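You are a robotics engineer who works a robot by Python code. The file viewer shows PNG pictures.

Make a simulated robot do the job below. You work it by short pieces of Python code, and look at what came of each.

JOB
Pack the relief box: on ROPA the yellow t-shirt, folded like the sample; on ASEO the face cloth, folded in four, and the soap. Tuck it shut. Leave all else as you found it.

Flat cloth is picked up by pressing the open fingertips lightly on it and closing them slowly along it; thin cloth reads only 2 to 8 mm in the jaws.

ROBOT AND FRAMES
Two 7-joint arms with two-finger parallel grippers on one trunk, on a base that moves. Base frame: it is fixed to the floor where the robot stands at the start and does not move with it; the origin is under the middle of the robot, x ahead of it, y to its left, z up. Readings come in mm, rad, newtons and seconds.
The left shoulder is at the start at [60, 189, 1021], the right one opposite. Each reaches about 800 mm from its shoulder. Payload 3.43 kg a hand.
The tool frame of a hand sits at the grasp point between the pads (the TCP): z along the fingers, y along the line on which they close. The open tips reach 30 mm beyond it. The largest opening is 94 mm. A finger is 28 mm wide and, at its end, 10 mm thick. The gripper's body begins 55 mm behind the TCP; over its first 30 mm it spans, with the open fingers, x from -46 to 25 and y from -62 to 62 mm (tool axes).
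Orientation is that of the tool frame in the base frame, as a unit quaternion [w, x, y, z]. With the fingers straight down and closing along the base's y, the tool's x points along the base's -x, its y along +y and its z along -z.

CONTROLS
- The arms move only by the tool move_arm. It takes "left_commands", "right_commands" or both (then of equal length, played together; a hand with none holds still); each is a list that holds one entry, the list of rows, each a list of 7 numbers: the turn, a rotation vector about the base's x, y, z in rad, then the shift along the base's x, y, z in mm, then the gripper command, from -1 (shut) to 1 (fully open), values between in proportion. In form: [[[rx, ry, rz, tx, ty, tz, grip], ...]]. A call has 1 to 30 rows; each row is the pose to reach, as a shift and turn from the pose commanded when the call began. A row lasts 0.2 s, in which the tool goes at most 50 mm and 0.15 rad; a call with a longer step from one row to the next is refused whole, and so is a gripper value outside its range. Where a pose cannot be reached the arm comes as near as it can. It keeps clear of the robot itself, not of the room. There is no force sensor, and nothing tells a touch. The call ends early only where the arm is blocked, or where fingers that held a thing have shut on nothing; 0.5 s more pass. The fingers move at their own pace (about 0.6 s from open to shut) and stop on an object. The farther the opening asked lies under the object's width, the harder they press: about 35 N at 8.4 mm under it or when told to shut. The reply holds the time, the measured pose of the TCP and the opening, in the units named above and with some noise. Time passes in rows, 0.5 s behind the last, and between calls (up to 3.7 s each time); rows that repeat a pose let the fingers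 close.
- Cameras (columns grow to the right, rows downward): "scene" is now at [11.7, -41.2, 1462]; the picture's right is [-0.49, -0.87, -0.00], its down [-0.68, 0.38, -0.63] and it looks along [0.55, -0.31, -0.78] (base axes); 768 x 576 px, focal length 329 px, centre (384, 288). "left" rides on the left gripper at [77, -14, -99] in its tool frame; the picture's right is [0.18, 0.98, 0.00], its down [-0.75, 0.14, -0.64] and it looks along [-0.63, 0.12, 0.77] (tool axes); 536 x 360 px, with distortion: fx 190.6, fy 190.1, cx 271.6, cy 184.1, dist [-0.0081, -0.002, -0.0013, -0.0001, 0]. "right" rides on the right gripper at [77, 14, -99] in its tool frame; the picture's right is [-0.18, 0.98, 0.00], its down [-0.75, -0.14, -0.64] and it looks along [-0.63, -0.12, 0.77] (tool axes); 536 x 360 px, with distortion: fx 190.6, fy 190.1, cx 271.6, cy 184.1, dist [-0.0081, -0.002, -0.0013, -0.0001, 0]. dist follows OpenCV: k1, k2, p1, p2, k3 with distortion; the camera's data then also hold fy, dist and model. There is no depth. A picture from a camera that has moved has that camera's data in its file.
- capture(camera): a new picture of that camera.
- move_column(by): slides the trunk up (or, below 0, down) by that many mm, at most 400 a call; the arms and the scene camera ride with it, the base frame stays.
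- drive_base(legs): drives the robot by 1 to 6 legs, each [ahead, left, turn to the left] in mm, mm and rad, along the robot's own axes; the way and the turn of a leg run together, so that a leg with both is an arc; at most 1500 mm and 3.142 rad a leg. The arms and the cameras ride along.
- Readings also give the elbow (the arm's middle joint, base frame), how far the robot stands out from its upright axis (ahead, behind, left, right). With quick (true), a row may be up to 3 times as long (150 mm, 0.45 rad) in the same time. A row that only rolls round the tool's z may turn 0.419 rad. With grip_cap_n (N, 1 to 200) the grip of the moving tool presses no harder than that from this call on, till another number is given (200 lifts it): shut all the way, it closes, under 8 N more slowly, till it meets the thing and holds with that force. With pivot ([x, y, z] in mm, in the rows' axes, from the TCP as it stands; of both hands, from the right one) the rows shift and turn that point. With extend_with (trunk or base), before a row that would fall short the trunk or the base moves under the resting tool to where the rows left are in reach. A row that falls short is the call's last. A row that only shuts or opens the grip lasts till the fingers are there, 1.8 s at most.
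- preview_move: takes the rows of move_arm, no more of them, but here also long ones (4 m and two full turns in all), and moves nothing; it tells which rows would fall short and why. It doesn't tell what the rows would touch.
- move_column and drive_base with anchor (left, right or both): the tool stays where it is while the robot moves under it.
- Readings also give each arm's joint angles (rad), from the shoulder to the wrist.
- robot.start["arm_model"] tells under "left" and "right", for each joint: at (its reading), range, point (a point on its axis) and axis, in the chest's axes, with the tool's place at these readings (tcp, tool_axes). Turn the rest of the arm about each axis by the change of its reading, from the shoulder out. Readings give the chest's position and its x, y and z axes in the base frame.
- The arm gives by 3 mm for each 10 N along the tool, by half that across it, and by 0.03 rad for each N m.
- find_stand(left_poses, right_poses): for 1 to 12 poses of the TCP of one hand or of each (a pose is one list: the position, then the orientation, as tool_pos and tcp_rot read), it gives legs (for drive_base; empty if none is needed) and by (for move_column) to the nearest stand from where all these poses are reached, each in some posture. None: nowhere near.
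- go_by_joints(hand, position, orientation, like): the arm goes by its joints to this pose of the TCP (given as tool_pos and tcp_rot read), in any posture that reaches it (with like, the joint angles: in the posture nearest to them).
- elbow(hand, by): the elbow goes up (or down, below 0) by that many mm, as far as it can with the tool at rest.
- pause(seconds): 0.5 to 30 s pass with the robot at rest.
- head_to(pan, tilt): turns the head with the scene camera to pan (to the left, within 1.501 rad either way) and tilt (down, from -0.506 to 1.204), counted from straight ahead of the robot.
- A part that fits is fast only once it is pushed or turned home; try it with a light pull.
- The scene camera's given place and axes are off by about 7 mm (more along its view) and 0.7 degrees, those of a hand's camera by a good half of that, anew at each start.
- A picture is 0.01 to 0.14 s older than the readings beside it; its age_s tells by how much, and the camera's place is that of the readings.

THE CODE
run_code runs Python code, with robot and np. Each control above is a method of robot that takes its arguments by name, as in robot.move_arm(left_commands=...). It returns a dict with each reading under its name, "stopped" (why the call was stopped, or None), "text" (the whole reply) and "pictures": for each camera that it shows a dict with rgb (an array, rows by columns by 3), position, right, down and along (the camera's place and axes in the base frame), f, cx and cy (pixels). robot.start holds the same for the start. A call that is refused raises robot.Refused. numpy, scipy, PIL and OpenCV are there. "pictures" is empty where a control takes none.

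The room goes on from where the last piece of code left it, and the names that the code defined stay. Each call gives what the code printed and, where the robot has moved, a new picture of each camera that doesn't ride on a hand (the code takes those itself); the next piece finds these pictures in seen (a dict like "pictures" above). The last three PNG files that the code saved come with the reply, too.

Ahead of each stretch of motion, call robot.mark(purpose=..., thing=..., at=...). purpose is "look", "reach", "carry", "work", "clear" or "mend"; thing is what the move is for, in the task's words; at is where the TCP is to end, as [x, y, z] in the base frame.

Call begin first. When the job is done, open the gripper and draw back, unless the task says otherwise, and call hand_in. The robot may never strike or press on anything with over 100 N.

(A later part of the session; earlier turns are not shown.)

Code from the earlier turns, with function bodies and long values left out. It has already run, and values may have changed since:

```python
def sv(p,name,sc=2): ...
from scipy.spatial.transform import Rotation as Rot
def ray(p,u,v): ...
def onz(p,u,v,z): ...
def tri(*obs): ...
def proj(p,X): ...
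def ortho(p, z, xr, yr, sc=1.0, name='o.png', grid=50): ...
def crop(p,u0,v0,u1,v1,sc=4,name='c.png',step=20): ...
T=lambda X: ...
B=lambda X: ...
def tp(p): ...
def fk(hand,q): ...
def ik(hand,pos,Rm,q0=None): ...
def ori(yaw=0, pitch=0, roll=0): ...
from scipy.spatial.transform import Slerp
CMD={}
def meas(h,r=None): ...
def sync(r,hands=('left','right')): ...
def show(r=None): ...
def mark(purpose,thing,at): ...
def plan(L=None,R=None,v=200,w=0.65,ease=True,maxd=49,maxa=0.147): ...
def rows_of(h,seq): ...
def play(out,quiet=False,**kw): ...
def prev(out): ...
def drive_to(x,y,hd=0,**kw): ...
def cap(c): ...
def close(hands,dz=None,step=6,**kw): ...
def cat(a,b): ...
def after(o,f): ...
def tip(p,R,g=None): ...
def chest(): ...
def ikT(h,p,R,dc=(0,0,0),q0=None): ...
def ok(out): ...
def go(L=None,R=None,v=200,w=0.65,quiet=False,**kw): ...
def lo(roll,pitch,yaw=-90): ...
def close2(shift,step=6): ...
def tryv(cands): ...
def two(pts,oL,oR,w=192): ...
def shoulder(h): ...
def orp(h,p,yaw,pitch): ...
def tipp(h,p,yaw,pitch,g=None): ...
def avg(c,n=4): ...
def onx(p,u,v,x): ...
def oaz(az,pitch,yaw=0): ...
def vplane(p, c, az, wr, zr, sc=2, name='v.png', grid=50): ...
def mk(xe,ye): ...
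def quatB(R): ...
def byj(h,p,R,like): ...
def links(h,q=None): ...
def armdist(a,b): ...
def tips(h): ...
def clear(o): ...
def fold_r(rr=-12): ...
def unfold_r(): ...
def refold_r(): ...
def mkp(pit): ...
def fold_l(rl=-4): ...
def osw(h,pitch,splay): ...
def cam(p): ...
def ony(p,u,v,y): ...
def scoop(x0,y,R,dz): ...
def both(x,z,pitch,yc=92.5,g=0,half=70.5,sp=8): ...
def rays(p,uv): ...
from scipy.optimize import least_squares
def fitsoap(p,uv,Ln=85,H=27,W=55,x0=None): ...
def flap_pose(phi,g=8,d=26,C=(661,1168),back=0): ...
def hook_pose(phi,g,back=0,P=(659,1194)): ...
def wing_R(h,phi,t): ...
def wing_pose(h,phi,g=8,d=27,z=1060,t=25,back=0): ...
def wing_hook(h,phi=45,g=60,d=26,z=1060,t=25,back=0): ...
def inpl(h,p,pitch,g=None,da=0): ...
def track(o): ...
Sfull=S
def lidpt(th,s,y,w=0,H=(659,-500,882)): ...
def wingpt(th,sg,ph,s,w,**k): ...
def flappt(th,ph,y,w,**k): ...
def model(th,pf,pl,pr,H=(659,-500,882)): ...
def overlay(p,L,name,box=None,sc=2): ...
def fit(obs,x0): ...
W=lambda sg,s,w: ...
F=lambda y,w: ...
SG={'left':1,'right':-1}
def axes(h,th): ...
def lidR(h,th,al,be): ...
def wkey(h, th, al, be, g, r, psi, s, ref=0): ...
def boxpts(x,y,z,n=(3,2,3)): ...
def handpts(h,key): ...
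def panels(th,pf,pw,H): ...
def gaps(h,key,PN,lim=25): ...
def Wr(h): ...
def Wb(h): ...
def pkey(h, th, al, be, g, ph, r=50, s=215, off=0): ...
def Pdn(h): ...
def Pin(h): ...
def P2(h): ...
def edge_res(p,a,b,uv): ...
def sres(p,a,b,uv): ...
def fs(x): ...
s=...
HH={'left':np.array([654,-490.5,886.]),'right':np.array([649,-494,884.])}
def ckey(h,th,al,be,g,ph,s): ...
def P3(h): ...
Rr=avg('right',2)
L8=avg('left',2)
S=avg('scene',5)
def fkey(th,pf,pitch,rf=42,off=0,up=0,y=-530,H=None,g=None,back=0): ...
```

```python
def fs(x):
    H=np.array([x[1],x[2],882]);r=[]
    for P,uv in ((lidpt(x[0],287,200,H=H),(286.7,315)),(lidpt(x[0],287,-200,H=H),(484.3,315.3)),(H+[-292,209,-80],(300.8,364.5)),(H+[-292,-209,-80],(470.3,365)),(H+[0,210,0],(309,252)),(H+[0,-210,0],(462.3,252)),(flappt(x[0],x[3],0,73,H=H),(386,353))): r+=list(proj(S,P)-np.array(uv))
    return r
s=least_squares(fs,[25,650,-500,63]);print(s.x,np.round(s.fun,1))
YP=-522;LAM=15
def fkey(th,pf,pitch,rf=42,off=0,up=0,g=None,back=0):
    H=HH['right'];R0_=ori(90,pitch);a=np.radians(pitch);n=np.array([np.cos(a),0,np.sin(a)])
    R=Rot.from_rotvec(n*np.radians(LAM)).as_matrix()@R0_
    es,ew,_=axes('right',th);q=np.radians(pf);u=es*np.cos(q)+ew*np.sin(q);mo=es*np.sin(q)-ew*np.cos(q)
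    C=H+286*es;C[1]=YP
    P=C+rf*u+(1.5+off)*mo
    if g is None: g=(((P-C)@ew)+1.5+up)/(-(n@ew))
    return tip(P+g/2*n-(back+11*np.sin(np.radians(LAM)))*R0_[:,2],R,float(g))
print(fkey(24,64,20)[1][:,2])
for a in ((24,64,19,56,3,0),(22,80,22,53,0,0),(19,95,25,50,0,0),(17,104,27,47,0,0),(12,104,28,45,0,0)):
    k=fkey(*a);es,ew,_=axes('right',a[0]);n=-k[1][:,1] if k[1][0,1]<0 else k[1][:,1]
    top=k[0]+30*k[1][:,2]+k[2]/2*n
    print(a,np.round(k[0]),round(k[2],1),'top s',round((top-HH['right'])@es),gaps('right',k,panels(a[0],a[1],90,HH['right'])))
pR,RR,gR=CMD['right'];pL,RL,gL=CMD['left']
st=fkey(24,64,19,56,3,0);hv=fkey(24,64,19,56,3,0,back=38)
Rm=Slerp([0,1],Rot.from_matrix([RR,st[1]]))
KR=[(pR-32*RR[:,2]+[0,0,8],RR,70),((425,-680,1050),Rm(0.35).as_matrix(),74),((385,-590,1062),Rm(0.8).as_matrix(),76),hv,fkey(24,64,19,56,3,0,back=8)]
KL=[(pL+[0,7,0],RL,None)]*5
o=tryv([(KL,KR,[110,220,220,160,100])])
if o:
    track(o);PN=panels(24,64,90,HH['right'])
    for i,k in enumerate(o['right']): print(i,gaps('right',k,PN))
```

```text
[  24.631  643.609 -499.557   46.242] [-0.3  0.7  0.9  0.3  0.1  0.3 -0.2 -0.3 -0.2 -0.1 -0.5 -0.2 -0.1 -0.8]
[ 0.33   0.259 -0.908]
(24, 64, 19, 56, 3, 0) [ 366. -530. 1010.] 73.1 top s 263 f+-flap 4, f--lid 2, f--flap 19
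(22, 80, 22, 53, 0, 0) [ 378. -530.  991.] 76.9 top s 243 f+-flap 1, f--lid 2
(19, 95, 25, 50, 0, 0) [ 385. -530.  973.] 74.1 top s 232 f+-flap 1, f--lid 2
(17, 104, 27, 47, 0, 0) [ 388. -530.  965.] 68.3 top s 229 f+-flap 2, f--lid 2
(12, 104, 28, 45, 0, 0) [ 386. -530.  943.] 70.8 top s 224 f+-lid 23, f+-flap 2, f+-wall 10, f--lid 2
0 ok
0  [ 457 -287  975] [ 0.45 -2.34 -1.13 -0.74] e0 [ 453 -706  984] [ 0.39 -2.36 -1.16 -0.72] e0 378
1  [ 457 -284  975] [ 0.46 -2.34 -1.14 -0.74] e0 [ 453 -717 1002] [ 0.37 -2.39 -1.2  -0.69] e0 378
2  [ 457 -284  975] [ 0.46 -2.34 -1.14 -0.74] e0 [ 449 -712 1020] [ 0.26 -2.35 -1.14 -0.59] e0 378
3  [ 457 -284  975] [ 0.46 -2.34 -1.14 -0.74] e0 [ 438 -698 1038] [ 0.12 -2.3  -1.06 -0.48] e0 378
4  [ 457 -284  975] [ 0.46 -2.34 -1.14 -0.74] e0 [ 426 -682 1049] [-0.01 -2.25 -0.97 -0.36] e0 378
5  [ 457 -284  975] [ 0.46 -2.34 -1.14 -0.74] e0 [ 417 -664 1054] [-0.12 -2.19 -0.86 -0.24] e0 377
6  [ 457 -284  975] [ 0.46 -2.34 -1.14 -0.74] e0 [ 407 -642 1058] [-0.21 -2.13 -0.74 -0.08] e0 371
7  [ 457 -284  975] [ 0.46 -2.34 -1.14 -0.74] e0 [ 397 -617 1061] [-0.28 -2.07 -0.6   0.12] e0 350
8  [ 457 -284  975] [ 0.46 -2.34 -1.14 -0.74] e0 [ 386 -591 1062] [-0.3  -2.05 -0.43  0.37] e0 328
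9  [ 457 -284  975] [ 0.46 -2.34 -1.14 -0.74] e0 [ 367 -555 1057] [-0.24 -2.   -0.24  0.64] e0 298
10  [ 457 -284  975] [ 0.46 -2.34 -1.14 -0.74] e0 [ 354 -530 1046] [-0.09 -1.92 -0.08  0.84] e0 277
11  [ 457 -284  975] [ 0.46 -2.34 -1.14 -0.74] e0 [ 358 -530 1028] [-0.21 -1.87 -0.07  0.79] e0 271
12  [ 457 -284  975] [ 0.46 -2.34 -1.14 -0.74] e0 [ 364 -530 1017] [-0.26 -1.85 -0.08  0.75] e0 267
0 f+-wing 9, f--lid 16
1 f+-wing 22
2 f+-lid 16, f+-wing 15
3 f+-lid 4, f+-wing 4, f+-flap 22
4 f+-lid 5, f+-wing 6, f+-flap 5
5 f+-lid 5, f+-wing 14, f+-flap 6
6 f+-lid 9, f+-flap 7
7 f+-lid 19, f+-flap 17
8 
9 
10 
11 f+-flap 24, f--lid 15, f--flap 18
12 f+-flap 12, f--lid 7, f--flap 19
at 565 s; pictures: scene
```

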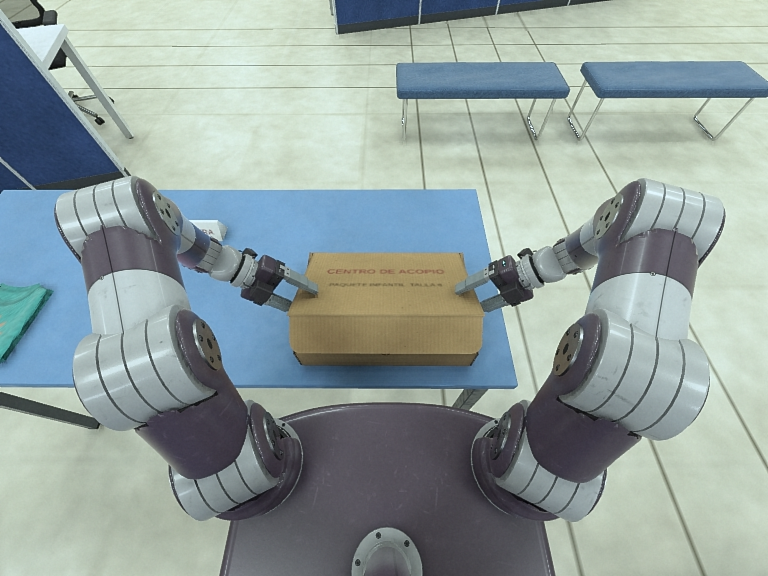

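```python
LAM=24;HH['right']=np.array([647,-494,884.]);HH['left']=np.array([652,-490.5,886.])
st=fkey(24,64,19,56,3,0);hv=fkey(24,64,19,56,3,0,back=30)
Rm=Slerp([0,1],Rot.from_matrix([RR,st[1]]))
KR=[(pR-36*RR[:,2]+[0,0,14],RR,70),((432,-700,1072),Rm(0.3).as_matrix(),74),((388,-600,1075),Rm(0.8).as_matrix(),76),hv]
KL=[(pL+[0,7,0],RL,None)]*4
o=tryv([(KL,KR,[110,220,220,160])])
PN=panels(24,64,90,HH['right'])
for i,k in enumerate(o['right']): print(i,gaps('right',k,PN))
track(o)
mark('reach','box lid flap',st[0])
play(o)
Rr=avg('right',4);overlay(Rr,model(24,64,90,90,HH['right']),'r.png');L8=avg('left',2);overlay(L8,model(24,64,90,90,HH['left']),'l.png')
```

```text
0 ok
0 f+-wing 9, f--lid 16
1 f+-wing 23
2 f+-lid 23, f+-wing 23
3 
4 
5 f+-wing 25
6 f+-lid 23, f+-flap 22
7 
8 
9 
10 
11 f--lid 23, f--flap 23
0  [ 457 -288  975] [ 0.45 -2.34 -1.13 -0.74] e0 [ 453 -705  983] [ 0.39 -2.35 -1.15 -0.72] e0 378
1  [ 457 -284  975] [ 0.46 -2.34 -1.13 -0.74] e0 [ 453 -719 1002] [ 0.37 -2.39 -1.21 -0.69] e0 378
2  [ 457 -284  975] [ 0.46 -2.34 -1.14 -0.74] e0 [ 451 -719 1027] [ 0.29 -2.38 -1.21 -0.6 ] e0 378
3  [ 457 -284  975] [ 0.46 -2.34 -1.14 -0.74] e0 [ 442 -711 1058] [ 0.15 -2.36 -1.18 -0.46] e0 378
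4  [ 457 -284  975] [ 0.46 -2.34 -1.14 -0.74] e0 [ 431 -699 1072] [ 0.03 -2.32 -1.12 -0.34] e0 378
5  [ 457 -284  975] [ 0.46 -2.34 -1.14 -0.74] e0 [ 421 -681 1073] [-0.06 -2.27 -1.02 -0.23] e0 378
6  [ 457 -284  975] [ 0.46 -2.34 -1.14 -0.74] e0 [ 411 -657 1074] [-0.16 -2.2  -0.91 -0.09] e0 377
7  [ 457 -284  975] [ 0.46 -2.34 -1.14 -0.74] e0 [ 400 -629 1075] [-0.25 -2.13 -0.78  0.07] e0 364
8  [ 457 -284  975] [ 0.46 -2.34 -1.14 -0.74] e0 [ 389 -601 1075] [-0.31 -2.06 -0.64  0.27] e0 340
9  [ 457 -284  975] [ 0.46 -2.34 -1.14 -0.74] e0 [ 376 -575 1067] [-0.31 -1.95 -0.5   0.37] e0 316
10  [ 457 -284  975] [ 0.46 -2.34 -1.14 -0.74] e0 [ 361 -547 1048] [-0.31 -1.71 -0.34  0.37] e0 290
11  [ 457 -284  975] [ 0.46 -2.34 -1.14 -0.74] e0 [ 354 -534 1038] [-0.31 -1.56 -0.28  0.34] e0 278
t 568.3 stopped None chest [  55.922 -494.725 1159.8  ] hd 0.002599022162105502
  left [ 457.3 -284.2  974.7] err [-0.1 -0.5 -0.2] rot err 0.007 gap 63.4 q [0.463, 0.454, 0.71, 1.477, -2.347, -1.143, -0.731]
  right [ 354.1 -534.9 1037.4] err [-0.2 -0.7 -0.8] rot err 0.004 gap 72.2 q [-0.349, -0.33, 0.717, 2.307, -1.553, -0.286, 0.328]
at 568 s; pictures: scene, r.png, l.png
```

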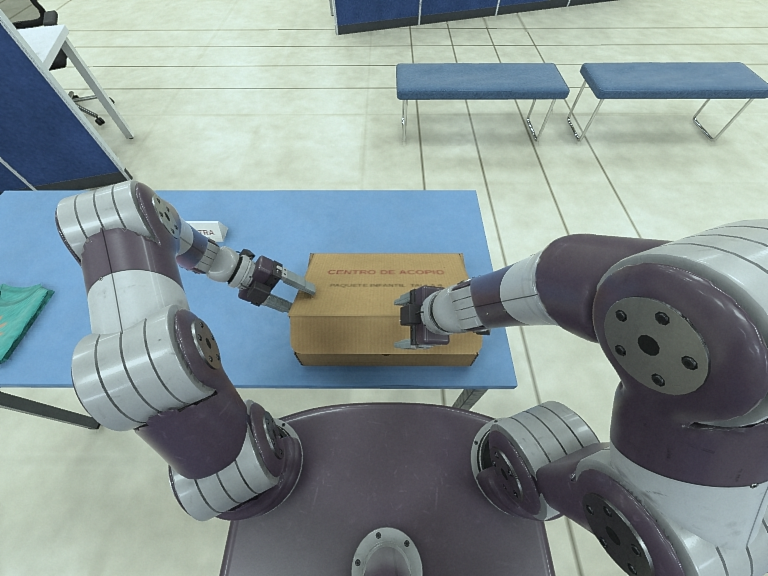

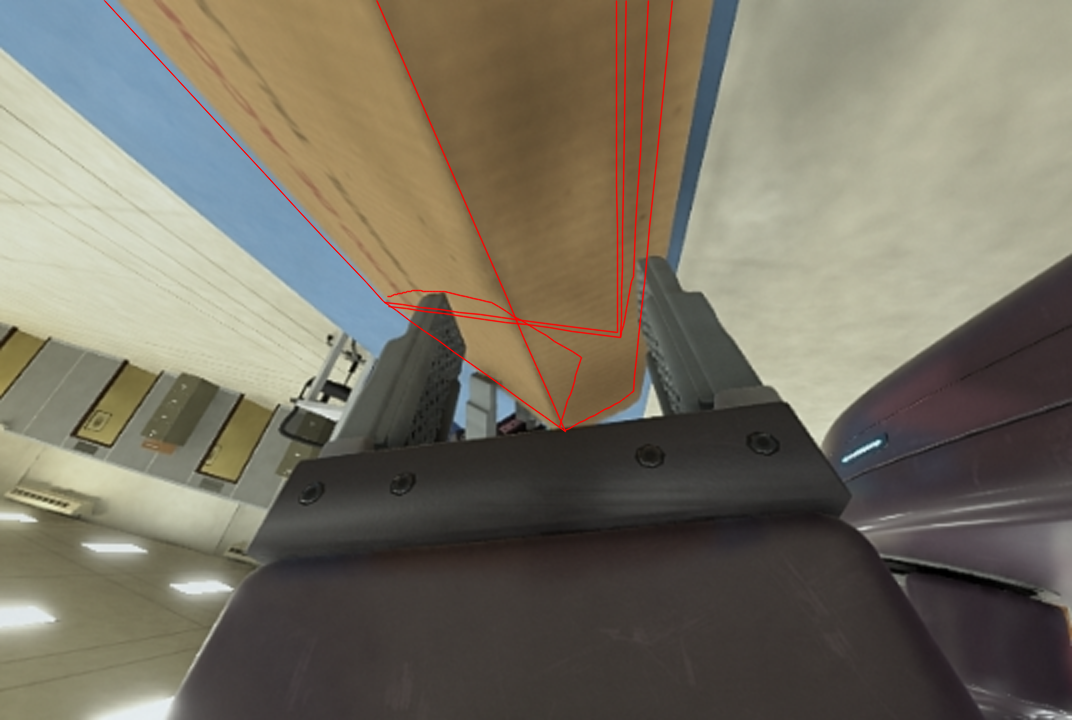

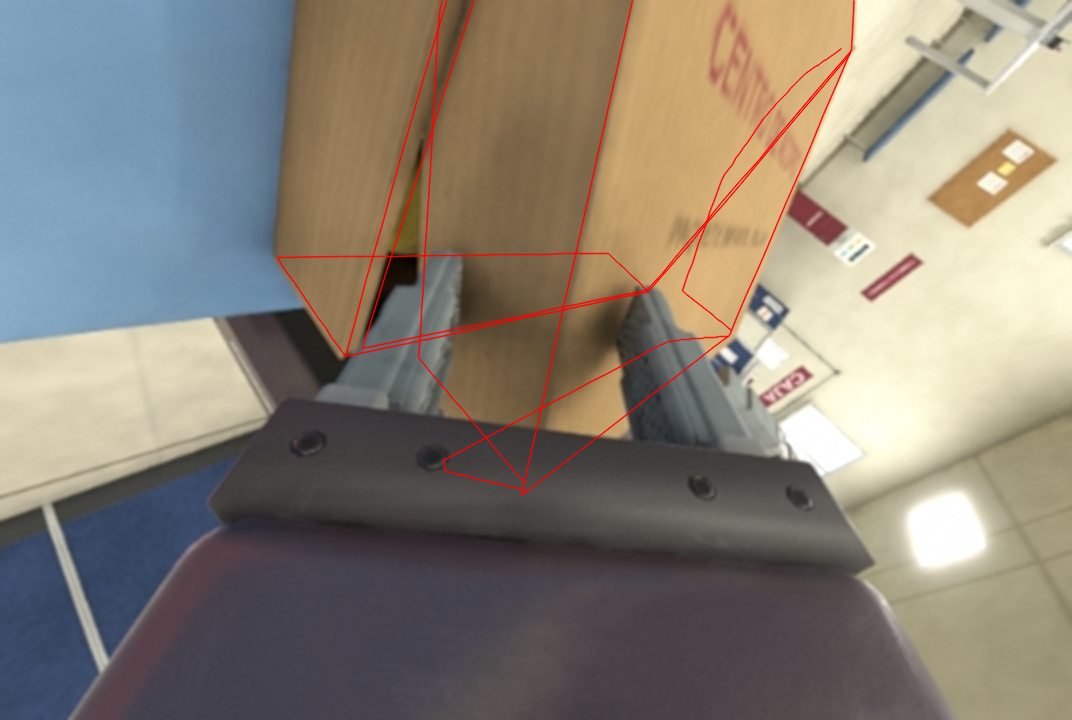

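```python
def fh(x):
    H=np.array([x[0],-494,x[1]]);th,pf=x[2:4]
    r=[sres(Rr,flappt(th,pf,-150,73,H=H),flappt(th,pf,230,73,H=H),np.array(uv)/2) for uv in ((713,2),(690,130),(669,255))]
    r+=[sres(Rr,lidpt(th,286,-150,H=H),lidpt(th,286,230,H=H),np.array(uv)/2) for uv in ((378,2),(437,150),(497,290))]
    r+=[sres(Rr,lidpt(th,0,-250,H=H),lidpt(th,0,230,H=H),np.array(uv)/2) for uv in ((123,2),(250,150),(380,293))]
    r+=list(proj(Rr,lidpt(th,286,199,H=H))-np.array([562,429])/2)
    r+=[(x[1]-884)*0.5]
    return r
s=least_squares(fh,[647,884,24,60],diff_step=1e-4);print(s.x,np.round(s.fun,1))
overlay(Rr,model(s.x[2],s.x[3],90,90,np.array([s.x[0],-494,s.x[1]])),'r.png')
```

```text
[645.344 879.092  25.116  48.421] [-0.1  0.3 -0.2 -1.7  1.1  2.  -1.9  0.5  0.5  0.8  0.9 -2.5]
at 568 s; pictures: r.png
```

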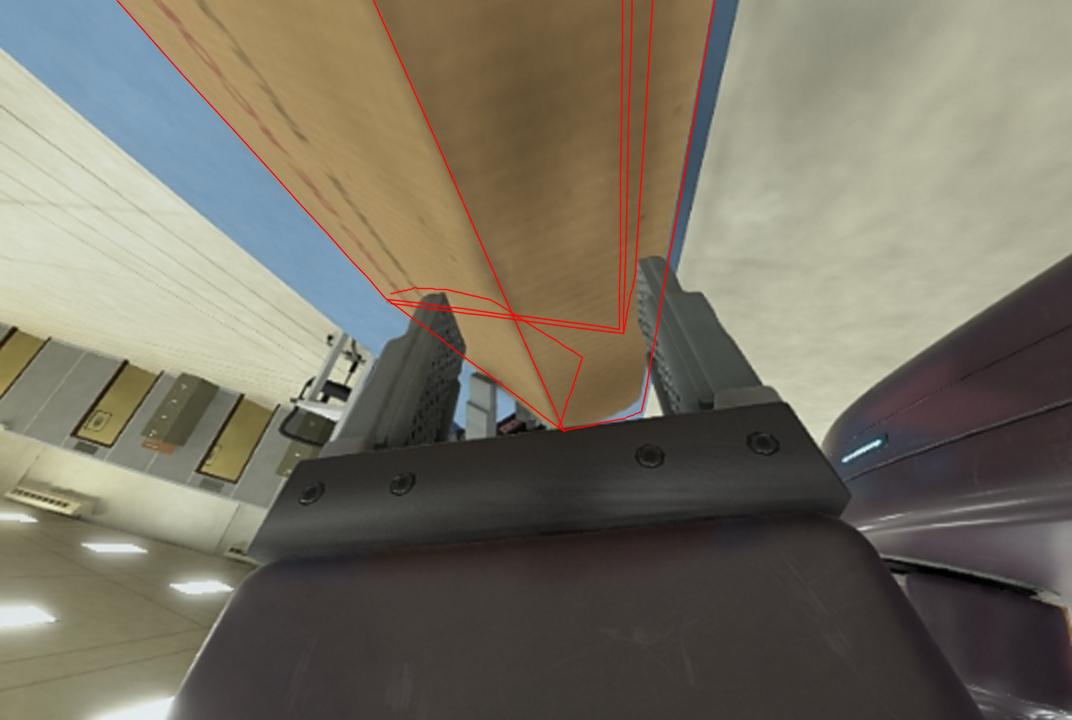

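```python
crop(Rr,250,150,360,230,10,'a.png',10)
def fh(x):
    H=np.array([x[0],x[5],x[1]]);th,pf,Lf=x[2:5]
    r=[sres(Rr,flappt(th,pf,-150,Lf,H=H),flappt(th,pf,230,Lf,H=H),np.array(uv)/2) for uv in ((713,2),(690,130),(669,255))]
    r+=[sres(Rr,lidpt(th,287,-150,H=H),lidpt(th,287,230,H=H),np.array(uv)/2) for uv in ((378,2),(437,150),(497,290))]
    r+=[sres(Rr,lidpt(th,0,-250,H=H),lidpt(th,0,230,H=H),np.array(uv)/2) for uv in ((123,2),(250,150),(380,293))]
    r+=list(proj(Rr,lidpt(th,287,199,H=H))-np.array([562,429])/2)
    r+=[sres(Rr,flappt(th,pf,195,0,H=H),flappt(th,pf,194,80,H=H),np.array(uv)/2) for uv in ((600,416),(625,405))]
    r+=[(x[1]-884)*0.5,(x[5]+494)*0.2]
    return r
s=least_squares(fh,[647,884,24,60,76,-494],diff_step=1e-4);print(s.x,np.round(s.fun,1))
print('flap edge',flappt(s.x[2],s.x[3],0,s.x[4],H=np.array([s.x[0],-494,s.x[1]])),'crease',lidpt(s.x[2],287,0,H=np.array([s.x[0],-494,s.x[1]])))
```

```text
[ 644.961  879.296   25.267   58.102   79.952 -498.442] [-0.1  0.3 -0.2 -1.7  1.1  2.  -1.8  0.5  0.5  0.8  1.   0.5 -0.3 -2.4 -0.9]
flap edge [ 319.145 -494.     958.022] crease [ 385.419 -494.    1001.8  ]
at 568 s; pictures: a.png
```

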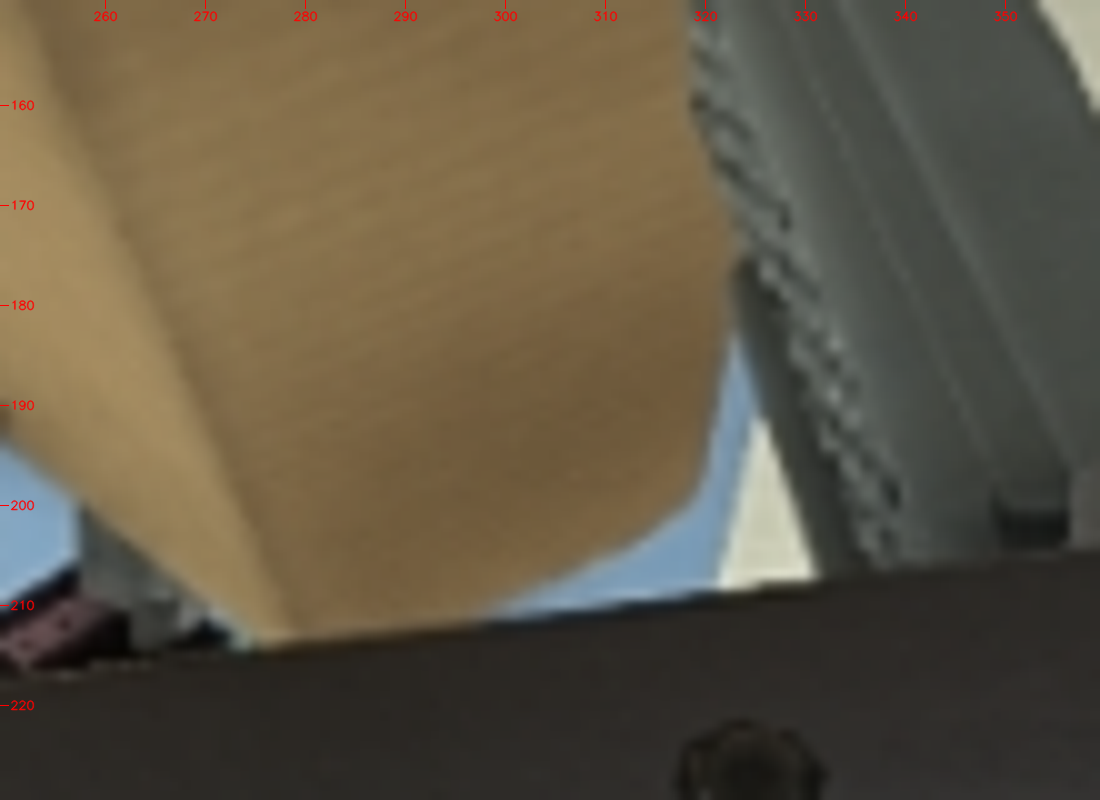

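```python
def stopR(lean):
    a=np.radians(lean);z=np.array([0,-np.sin(a),-np.cos(a)]);x=np.array([1.,0,0]);return np.c_[x,np.cross(z,x),z]
Rs=stopR(24);pL,RL,gL=CMD['left']
Rm=Slerp([0,1],Rot.from_matrix([RL,Rs]))
st=fkey(24,60,16,57,1,0.5);print(st[2])
KL=[(pL-34*RL[:,2]+[4,0,14],RL,63),((540,-300,1040),Rm(0.35).as_matrix(),55),((640,-420,1005),Rm(0.85).as_matrix(),46),tip((680,-508,915),Rs,44)]
o1=ok(plan(None,[st],70))
o2=ok(plan(KL,None,[110,230,230,200]))
ok(plan(KL+[tip((670,-515,858),Rs,44)],None,200))
PN=panels(24,60,90,HH['left'])
for i,k in enumerate(o2['left']): print(i,gaps('left',k,PN))
print(gaps('left',tip((669,-515,858),Rs,44),PN))
track(o2)
```

```text
77.96268512417541
0 f+-lid 15, f--wing 16
1 
2 
3 
4 
5 
6 
7 
8 
9 
10 
11 f--lid 22, f--wall 22
f+-lid 3, f+-wall 3, f--lid 3, f--wall 3, body-lid 11, body-wall 25
0  [ 458 -271  985] [ 0.45 -2.37 -1.17 -0.72] e0 288
1  [ 460 -260 1002] [ 0.43 -2.4  -1.22 -0.69] e0 296
2  [ 467 -260 1017] [ 0.41 -2.42 -1.23 -0.66] e0 297
3  [ 506 -279 1034] [ 0.44 -2.43 -1.22 -0.56] e0 297
4  [ 545 -304 1040] [ 0.5  -2.46 -1.2  -0.46] e0 299
5  [ 576 -334 1035] [ 0.58 -2.48 -1.17 -0.39] e0 299
6  [ 604 -368 1025] [ 0.67 -2.52 -1.13 -0.31] e0 301
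7  [ 628 -402 1013] [ 0.77 -2.56 -1.11 -0.23] e0 306
8  [ 647 -432  999] [ 0.88 -2.61 -1.1  -0.16] e0 296
9  [ 663 -459  979] [ 1.02 -2.64 -1.1  -0.09] e0 275
10  [ 676 -485  954] [ 1.17 -2.67 -1.11 -0.03] e0 250
11  [ 680 -496  942] [ 1.25 -2.68 -1.12 -0.  ] e0 238
at 568 s; pictures: scene
```

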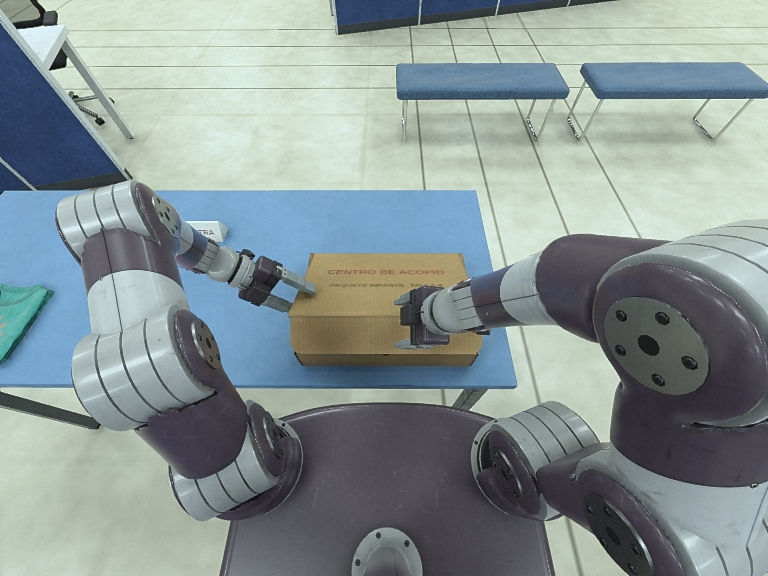

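```python
mark('reach','box lid flap',st[0])
play(o1,quiet=True)
mark('reach','box',tip((670,-515,858),Rs,44)[0])
play(ok(plan(KL,None,[110,230,230,200])))
Rr=avg('right',3);overlay(Rr,model(24,60,90,90,HH['right']),'r.png');L8=avg('left',3);overlay(L8,model(24,60,90,90,HH['left']),'l.png')
```

```text
t 573.4 stopped None chest [  56.609 -495.796 1160.8  ] hd 0.002599022162105502
  left [ 679.2 -496.4  941.8] err [-0.8 -0.6 -0.6] rot err 0.003 gap 44.2 q [-0.187, 1.227, 0.161, 0.607, -2.677, -1.11, -0.017]
  right [ 366.7 -535.9 1009.8] err [-0.1 -1.7 -0.4] rot err 0.002 gap 76.3 q [-0.316, -0.188, 0.749, 2.232, -1.428, -0.318, 0.171]
at 573 s; pictures: scene, r.png, l.png
```

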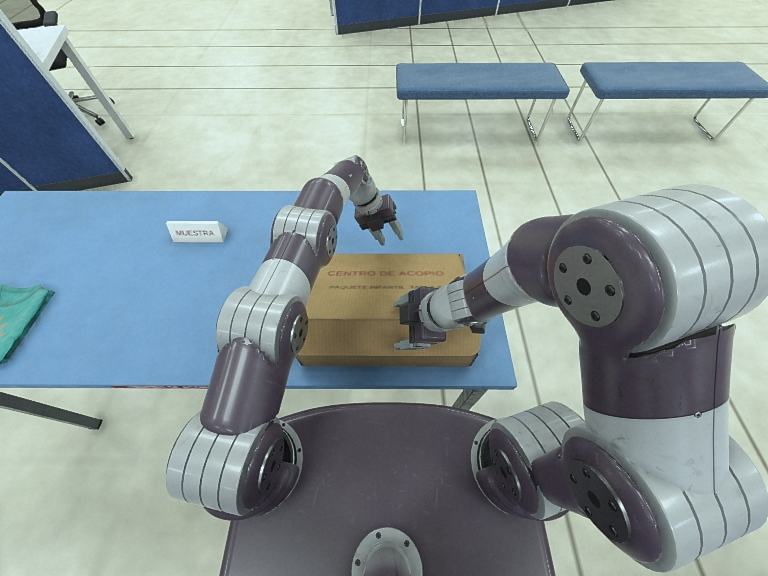

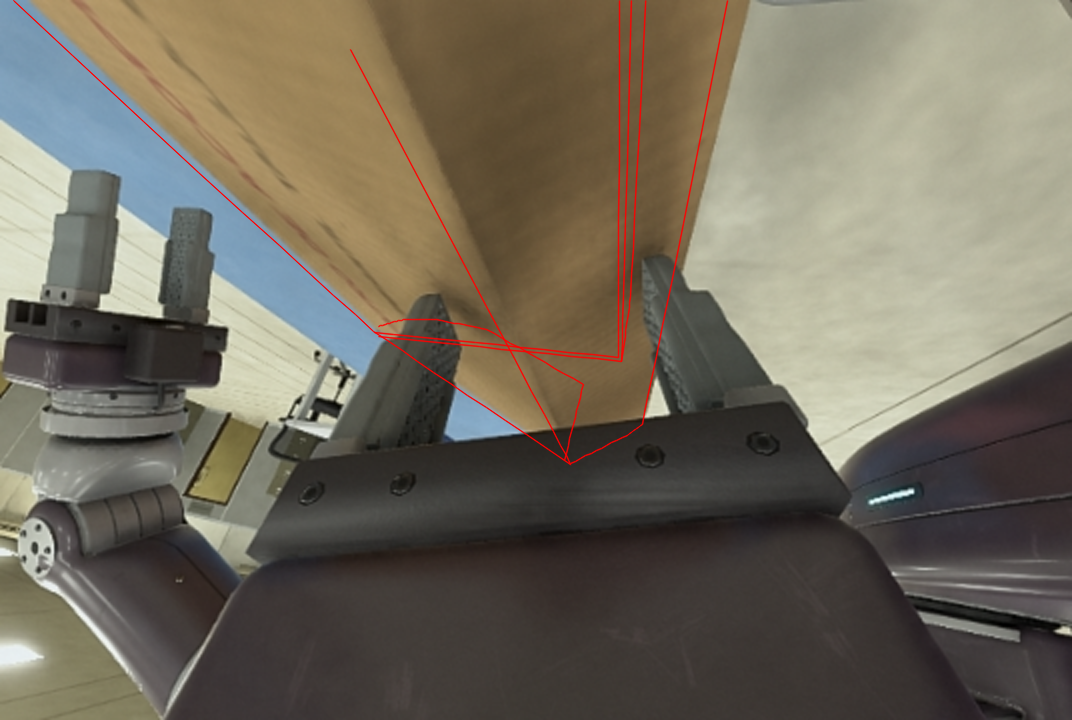

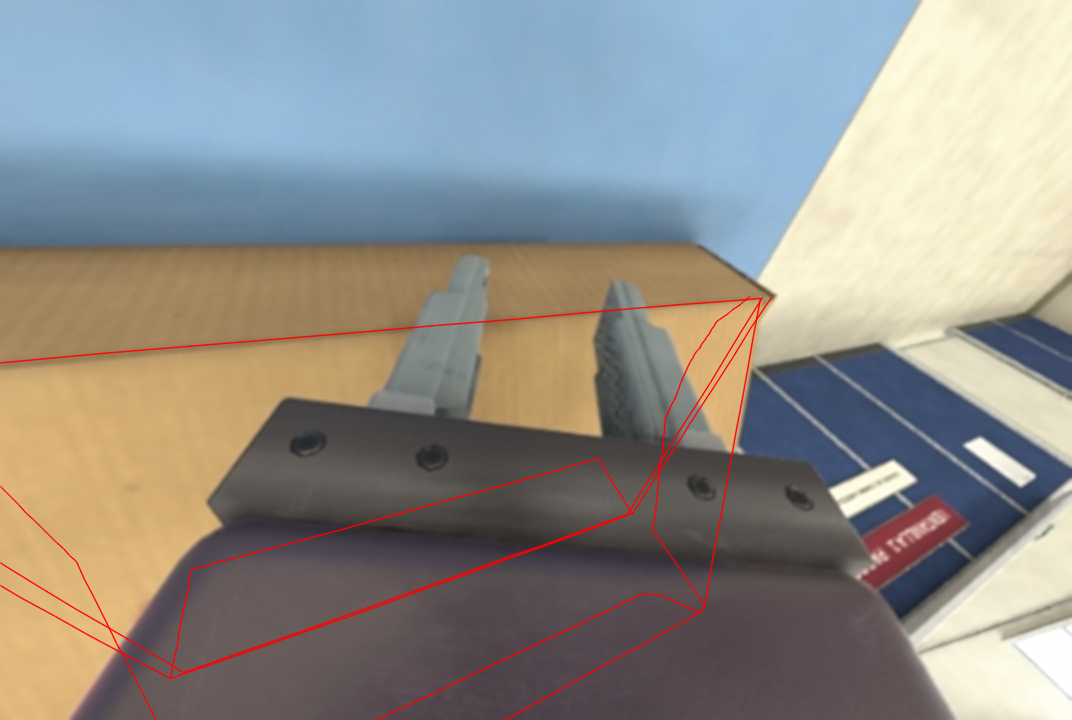

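```python
for uv in ((2,247),(350,245),(697,243)): print('bottom',onz(L8,uv[0]/2,uv[1]/2,801))
for uv in ((2,365),(400,329),(772,295)): print('top',onz(L8,uv[0]/2,uv[1]/2,884))
def fh(x):
    H=np.array([x[0],-494,x[1]]);th,pf=x[2:4];Lf=79
    r=[sres(Rr,flappt(th,pf,-150,Lf,H=H),flappt(th,pf,230,Lf,H=H),np.array(uv)/2) for uv in ((749,2),(718,140),(688,262))]
    r+=[sres(Rr,lidpt(th,287,-150,H=H),lidpt(th,287,230,H=H),np.array(uv)/2) for uv in ((366,2),(435,160),(540,390))]
    r+=[sres(Rr,lidpt(th,0,-250,H=H),lidpt(th,0,230,H=H),np.array(uv)/2) for uv in ((35,2),(225,190),(372,328))]
    r+=[(x[1]-881)*0.5]
    return r
s=least_squares(fh,[647,884,24,60],diff_step=1e-4);print(s.x,np.round(s.fun,1))
H_=np.array([s.x[0],-494,s.x[1]]);print('crease',lidpt(s.x[2],287,0,H=H_),'edge',flappt(s.x[2],s.x[3],0,79,H=H_));print(gaps('right',CMD['right'],panels(s.x[2],s.x[3],90,H_)))
```

```text
bottom [ 650.346 -309.186  801.   ]
bottom [ 650.503 -443.291  801.   ]
bottom [ 652.653 -708.171  801.   ]
top [ 649.24  -339.107  884.   ]
top [ 649.772 -457.643  884.   ]
top [ 651.439 -706.053  884.   ]
[641.969 880.999  24.291  64.215] [ 0.6 -0.5 -0.5 -0.8  0.7  1.  -1.5  1.3  1.5 -0. ]
crease [ 380.377 -494.     999.061] edge [ 320.704 -494.     947.95 ]
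f+-flap 4, f--lid 5
at 573 s; pictures: none, as the robot has not moved
```

```python
HH['right']=np.array([645.5,-494,883.]);HH['left']=np.array([651,-490.5,885.])
ks=tip((666.5,-515,859),Rs,44)
play(ok(plan([tip((672,-512,880),Rs,44),ks],None,[110,70])),quiet=True)
K=[fkey(22.5,78,20,55,0,1),fkey(20.5,92,24,52,0,1),fkey(18.5,103,27,49,0,1)]
print([round(k[2],1) for k in K])
mark('work','box lid flap',K[-1][0])
go(None,K,40)
Rr=avg('right',3);overlay(Rr,model(18.5,103,90,90,HH['right']),'r.png');L8=avg('left',3);overlay(L8,model(18.5,103,90,90,HH['left']),'l.png')
S=avg('scene',3);overlay(S,model(18.5,103,90,90,np.array([645,-499.5,882])),'a.png',(270,220,510,390),5)
```

```text
[82.9, 77.8, 70.9]
t 576.2 stopped None chest [  56.295 -495.83  1158.   ] hd 0.002599022162105502
  left [ 666.5 -502.3  886.8] err [-0.   0.5  0.4] rot err 0.002 gap 44.2 q [-0.202, 1.26, 0.223, 0.632, -2.646, -0.993, -0.068]
  right [ 383.6 -536.4  968.5] err [-1.7 -2.2 -1.1] rot err 0.010 gap 71.3 q [-0.344, -0.295, 1.131, 2.059, -0.663, -0.4, -0.628]
at 576 s; pictures: scene, r.png, l.png, a.png
```

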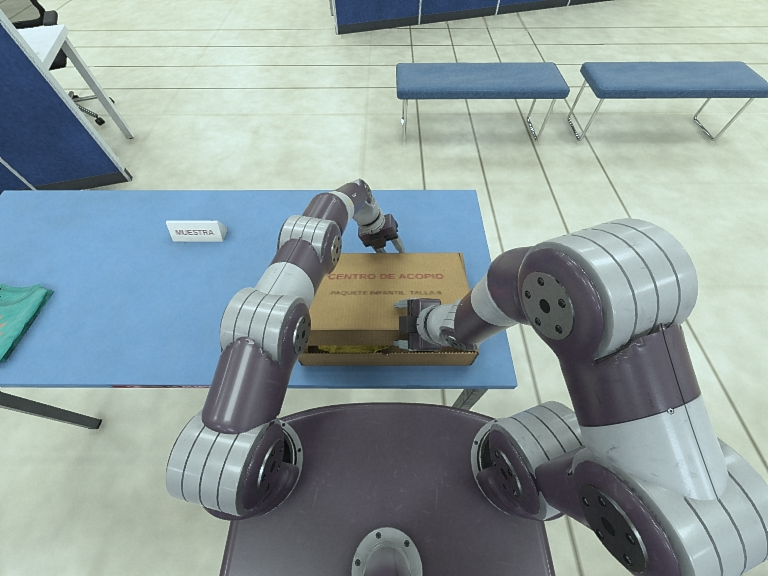

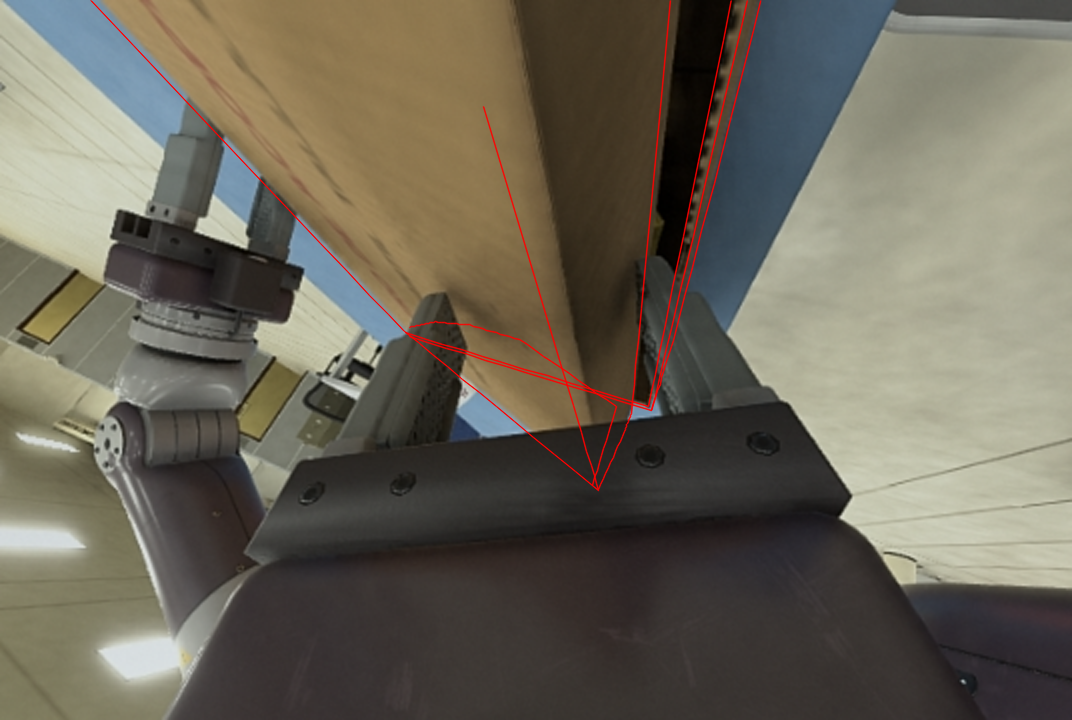

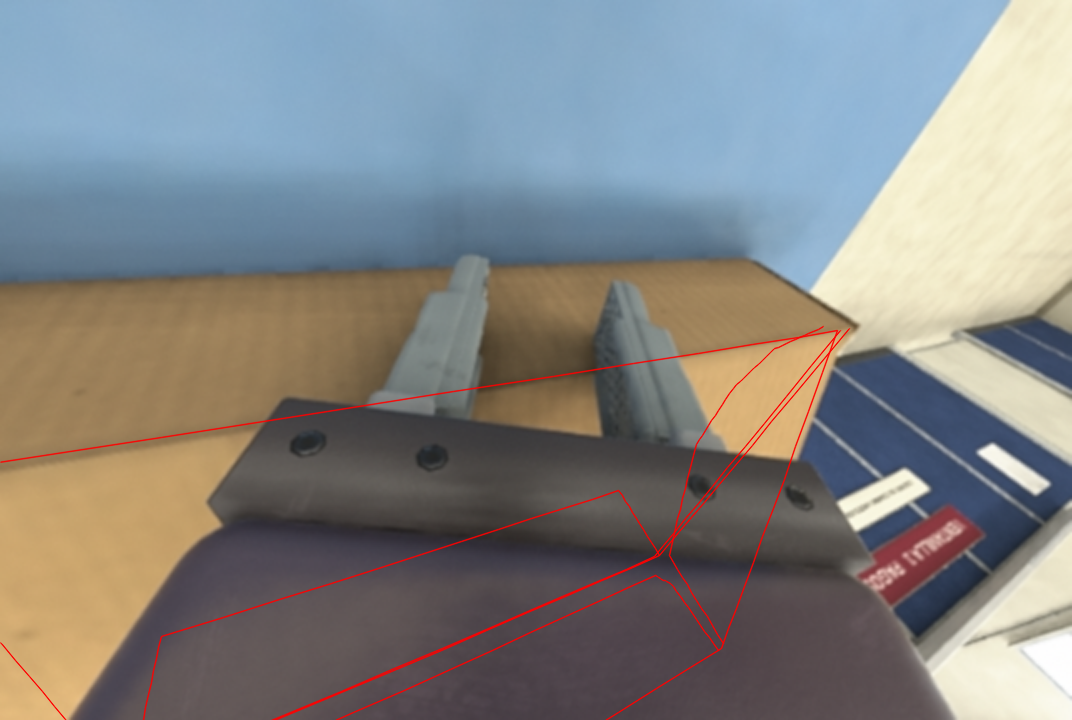

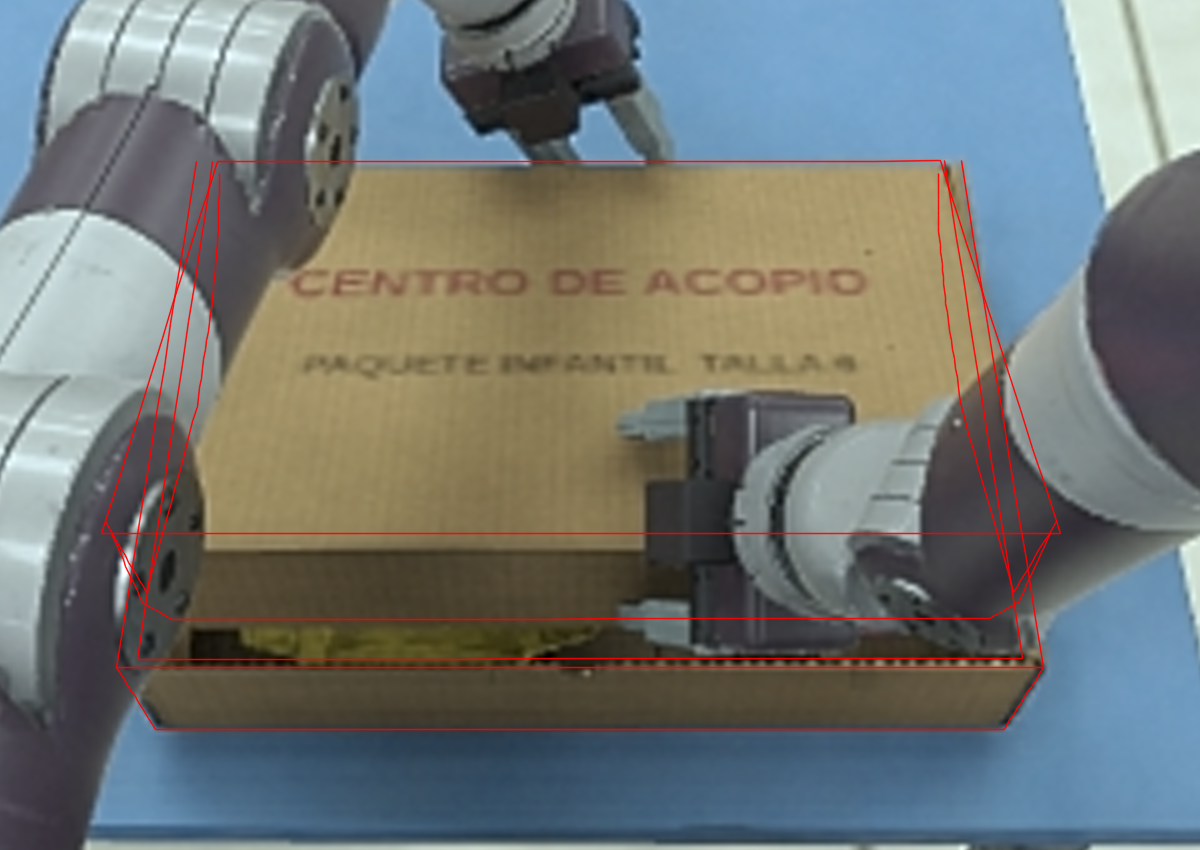

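```python
def xz(*obs):
    A=[];b=[]
    for p,u,v,off in obs:
        o,d=ray(p,u,v);o=np.array(o)+np.array(off);n=np.array([-d[2],d[0]]);n/=np.linalg.norm(n);A.append(n);b.append(n@o[[0,2]])
    return np.linalg.lstsq(np.array(A),np.array(b),rcond=None)[0]
crop(Rr,230,0,400,220,5,'r.png',10);crop(S,300,315,400,375,10,'a.png',5)
```

```text
at 576 s; pictures: r.png, a.png
```

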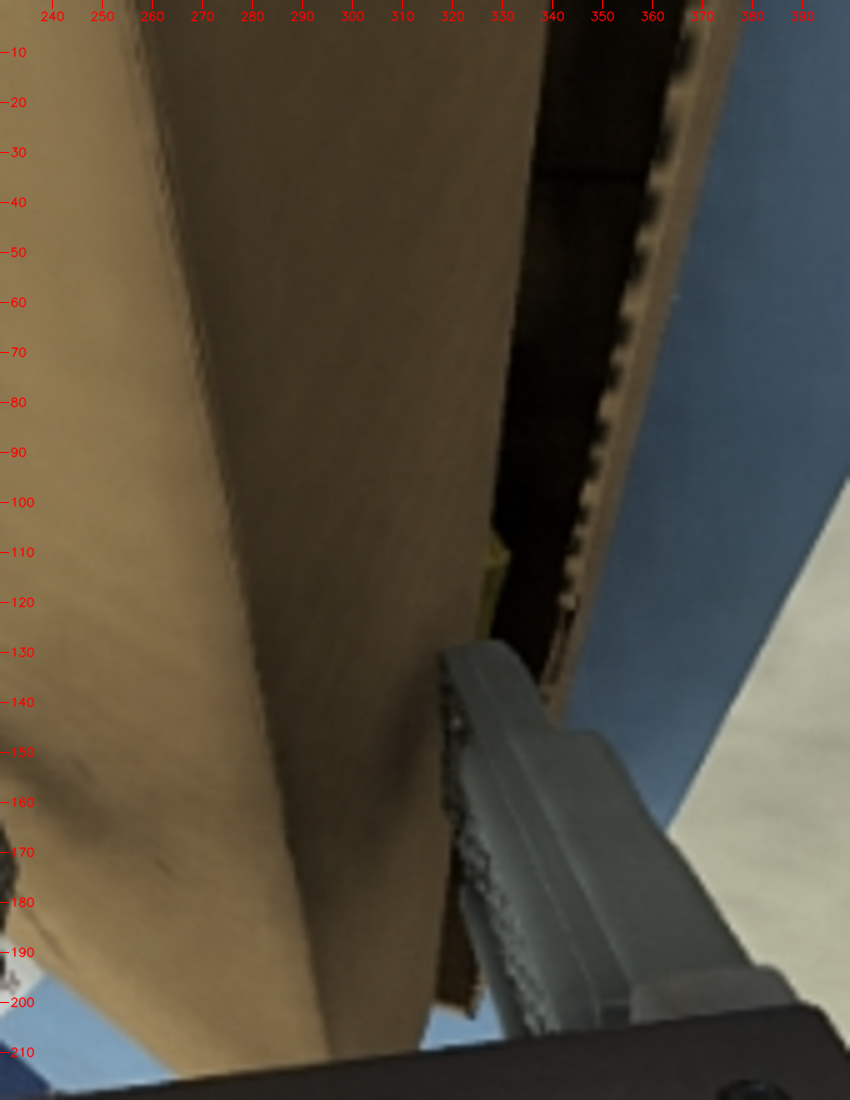

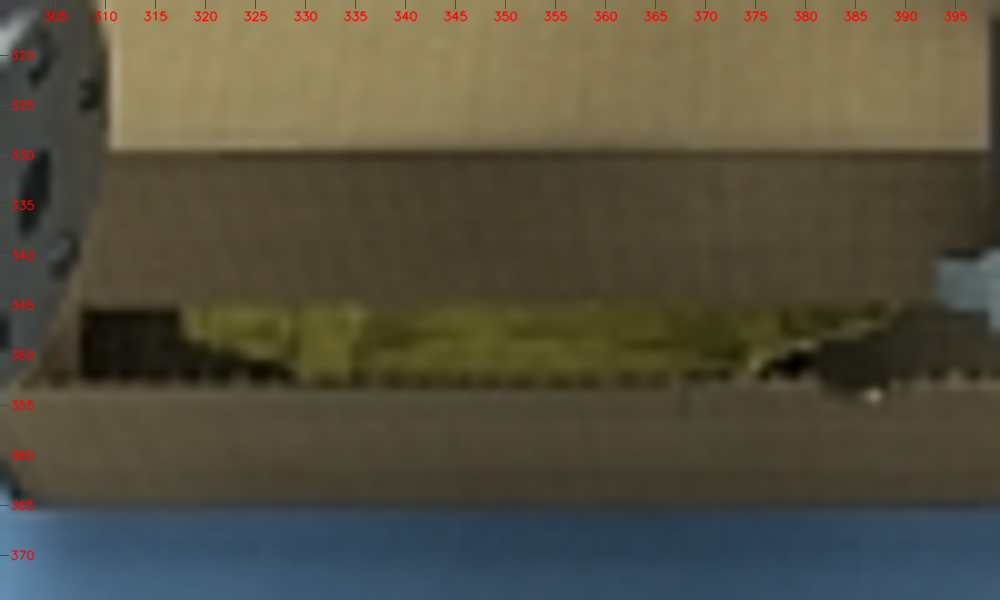

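```python
pR,RR,gR=CMD['right']
nR=RR[:,1] if RR[0,1]>0 else -RR[:,1]
def topkey(x,z,g,R=None):
    R=RR if R is None else R;n=R[:,1] if R[0,1]>0 else -R[:,1]
    c=max((a*11*R[:,0]+b*n for a in (-1,1) for b in (0,8)),key=lambda v:-v[2])
    P=np.array([x,YP,z])-c*[1,0,1]
    return tip(P-g/2*n,R,g)
top0=pR+30*RR[:,2]+gR/2*nR;print(top0,topkey(428,957,gR)[0],pR)
k1=(pR+[-4,0,-29],RR,gR)
top1=k1[0]+30*RR[:,2]+gR/2*nR
c=max((a*11*RR[:,0] for a in (-1,1)),key=lambda v:-v[2]);t1=top1+c;print(t1)
k2=topkey(t1[0]-1,t1[2]-2,94);k3=topkey(t1[0]-6,900,94)
for k,th in ((k1,11.3),(k2,11),(k3,4)): print(np.round(k[0]),gaps('right',k,panels(th,98,90,HH['right'])))
mark('work','box lid',k3[0])
o=ok(plan(None,[k1,k2,k3],[45,25,45]))
for i,k in enumerate(o['right']): print(i,np.round(k[0]),round(k[2]),gaps('right',k,{'wall':panels(10,98,90,HH['right'])['wall']}))
```

```text
[ 429.246 -522.     961.301] [ 381.933 -534.202  969.308] [ 385.21  -534.202  969.622]
[ 427.277 -532.049  928.314]
[ 381. -534.  941.] f+-lid 22, f+-flap 1, f+-wall 8, f--lid 2
[ 370. -534.  933.] f+-flap 19, f+-wall 11, f--lid 1
[ 365. -534.  907.] f+-wall 17, f--lid 1
0 [ 385. -534.  962.] 71 
1 [ 384. -534.  951.] 71 f+-wall 19
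2 [ 382. -534.  943.] 71 f+-wall 10
3 [ 379. -534.  938.] 77 f+-wall 5
4 [ 373. -534.  936.] 87 f+-wall 6
5 [ 369. -534.  932.] 94 f+-wall 11
6 [ 367. -534.  924.] 94 f+-wall 14
7 [ 365. -534.  913.] 94 f+-wall 15
8 [ 365. -534.  907.] 94 f+-wall 17
at 576 s; pictures: scene
```

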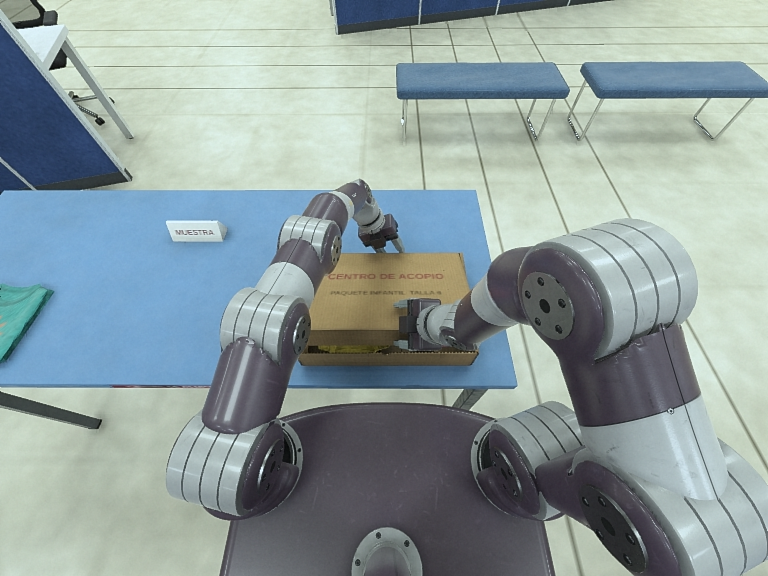

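```python
R21=fkey(12,100,21)[1]
k1=(pR+[-3,0,-25],RR,gR)
t1=k1[0]+30*RR[:,2]+gR/2*nR+c
k2=topkey(t1[0]-1,t1[2]-1,94,R21);k3=topkey(t1[0]-6,899,94,R21)
o=ok(plan(None,[k1,k2,k3],[45,22,45]))
for i,k in enumerate(o['right']): print(i,np.round(k[0]),round(k[2]),gaps('right',k,{'wall':panels(10,98,90,HH['right'])['wall']}))
play(o)
Rr=avg('right',3);sv(Rr,'r.png');L8=avg('left',3);sv(L8,'l.png')
S=avg('scene',3);crop(S,270,220,510,390,5,'a.png',10)
```

```text
0 [ 385. -534.  962.] 71 
1 [ 384. -534.  950.] 71 f+-wall 18
2 [ 382. -534.  945.] 71 f+-wall 12
3 [ 378. -534.  944.] 82 f+-wall 14
4 [ 372. -534.  944.] 93 f+-wall 19
5 [ 370. -534.  941.] 94 f+-wall 19
6 [ 368. -534.  932.] 94 f+-wall 18
7 [ 367. -534.  919.] 94 f+-wall 19
8 [ 367. -534.  912.] 94 f+-wall 19
t 578.3 stopped None chest [  56.533 -495.677 1162.9  ] hd 0.002599022162105502
  left [ 665.8 -503.1  886.2] err [-0.7 -0.3 -0.2] rot err 0.002 gap 44.2 q [-0.204, 1.265, 0.246, 0.604, -2.646, -0.995, -0.066]
  right [ 367.3 -536.   912.1] err [ 0.3 -1.8  0.2] rot err 0.006 gap 93.1 q [-0.335, -0.047, 1.189, 1.972, -0.581, -0.532, -0.731]
at 578 s; pictures: scene, r.png, l.png, a.png
```

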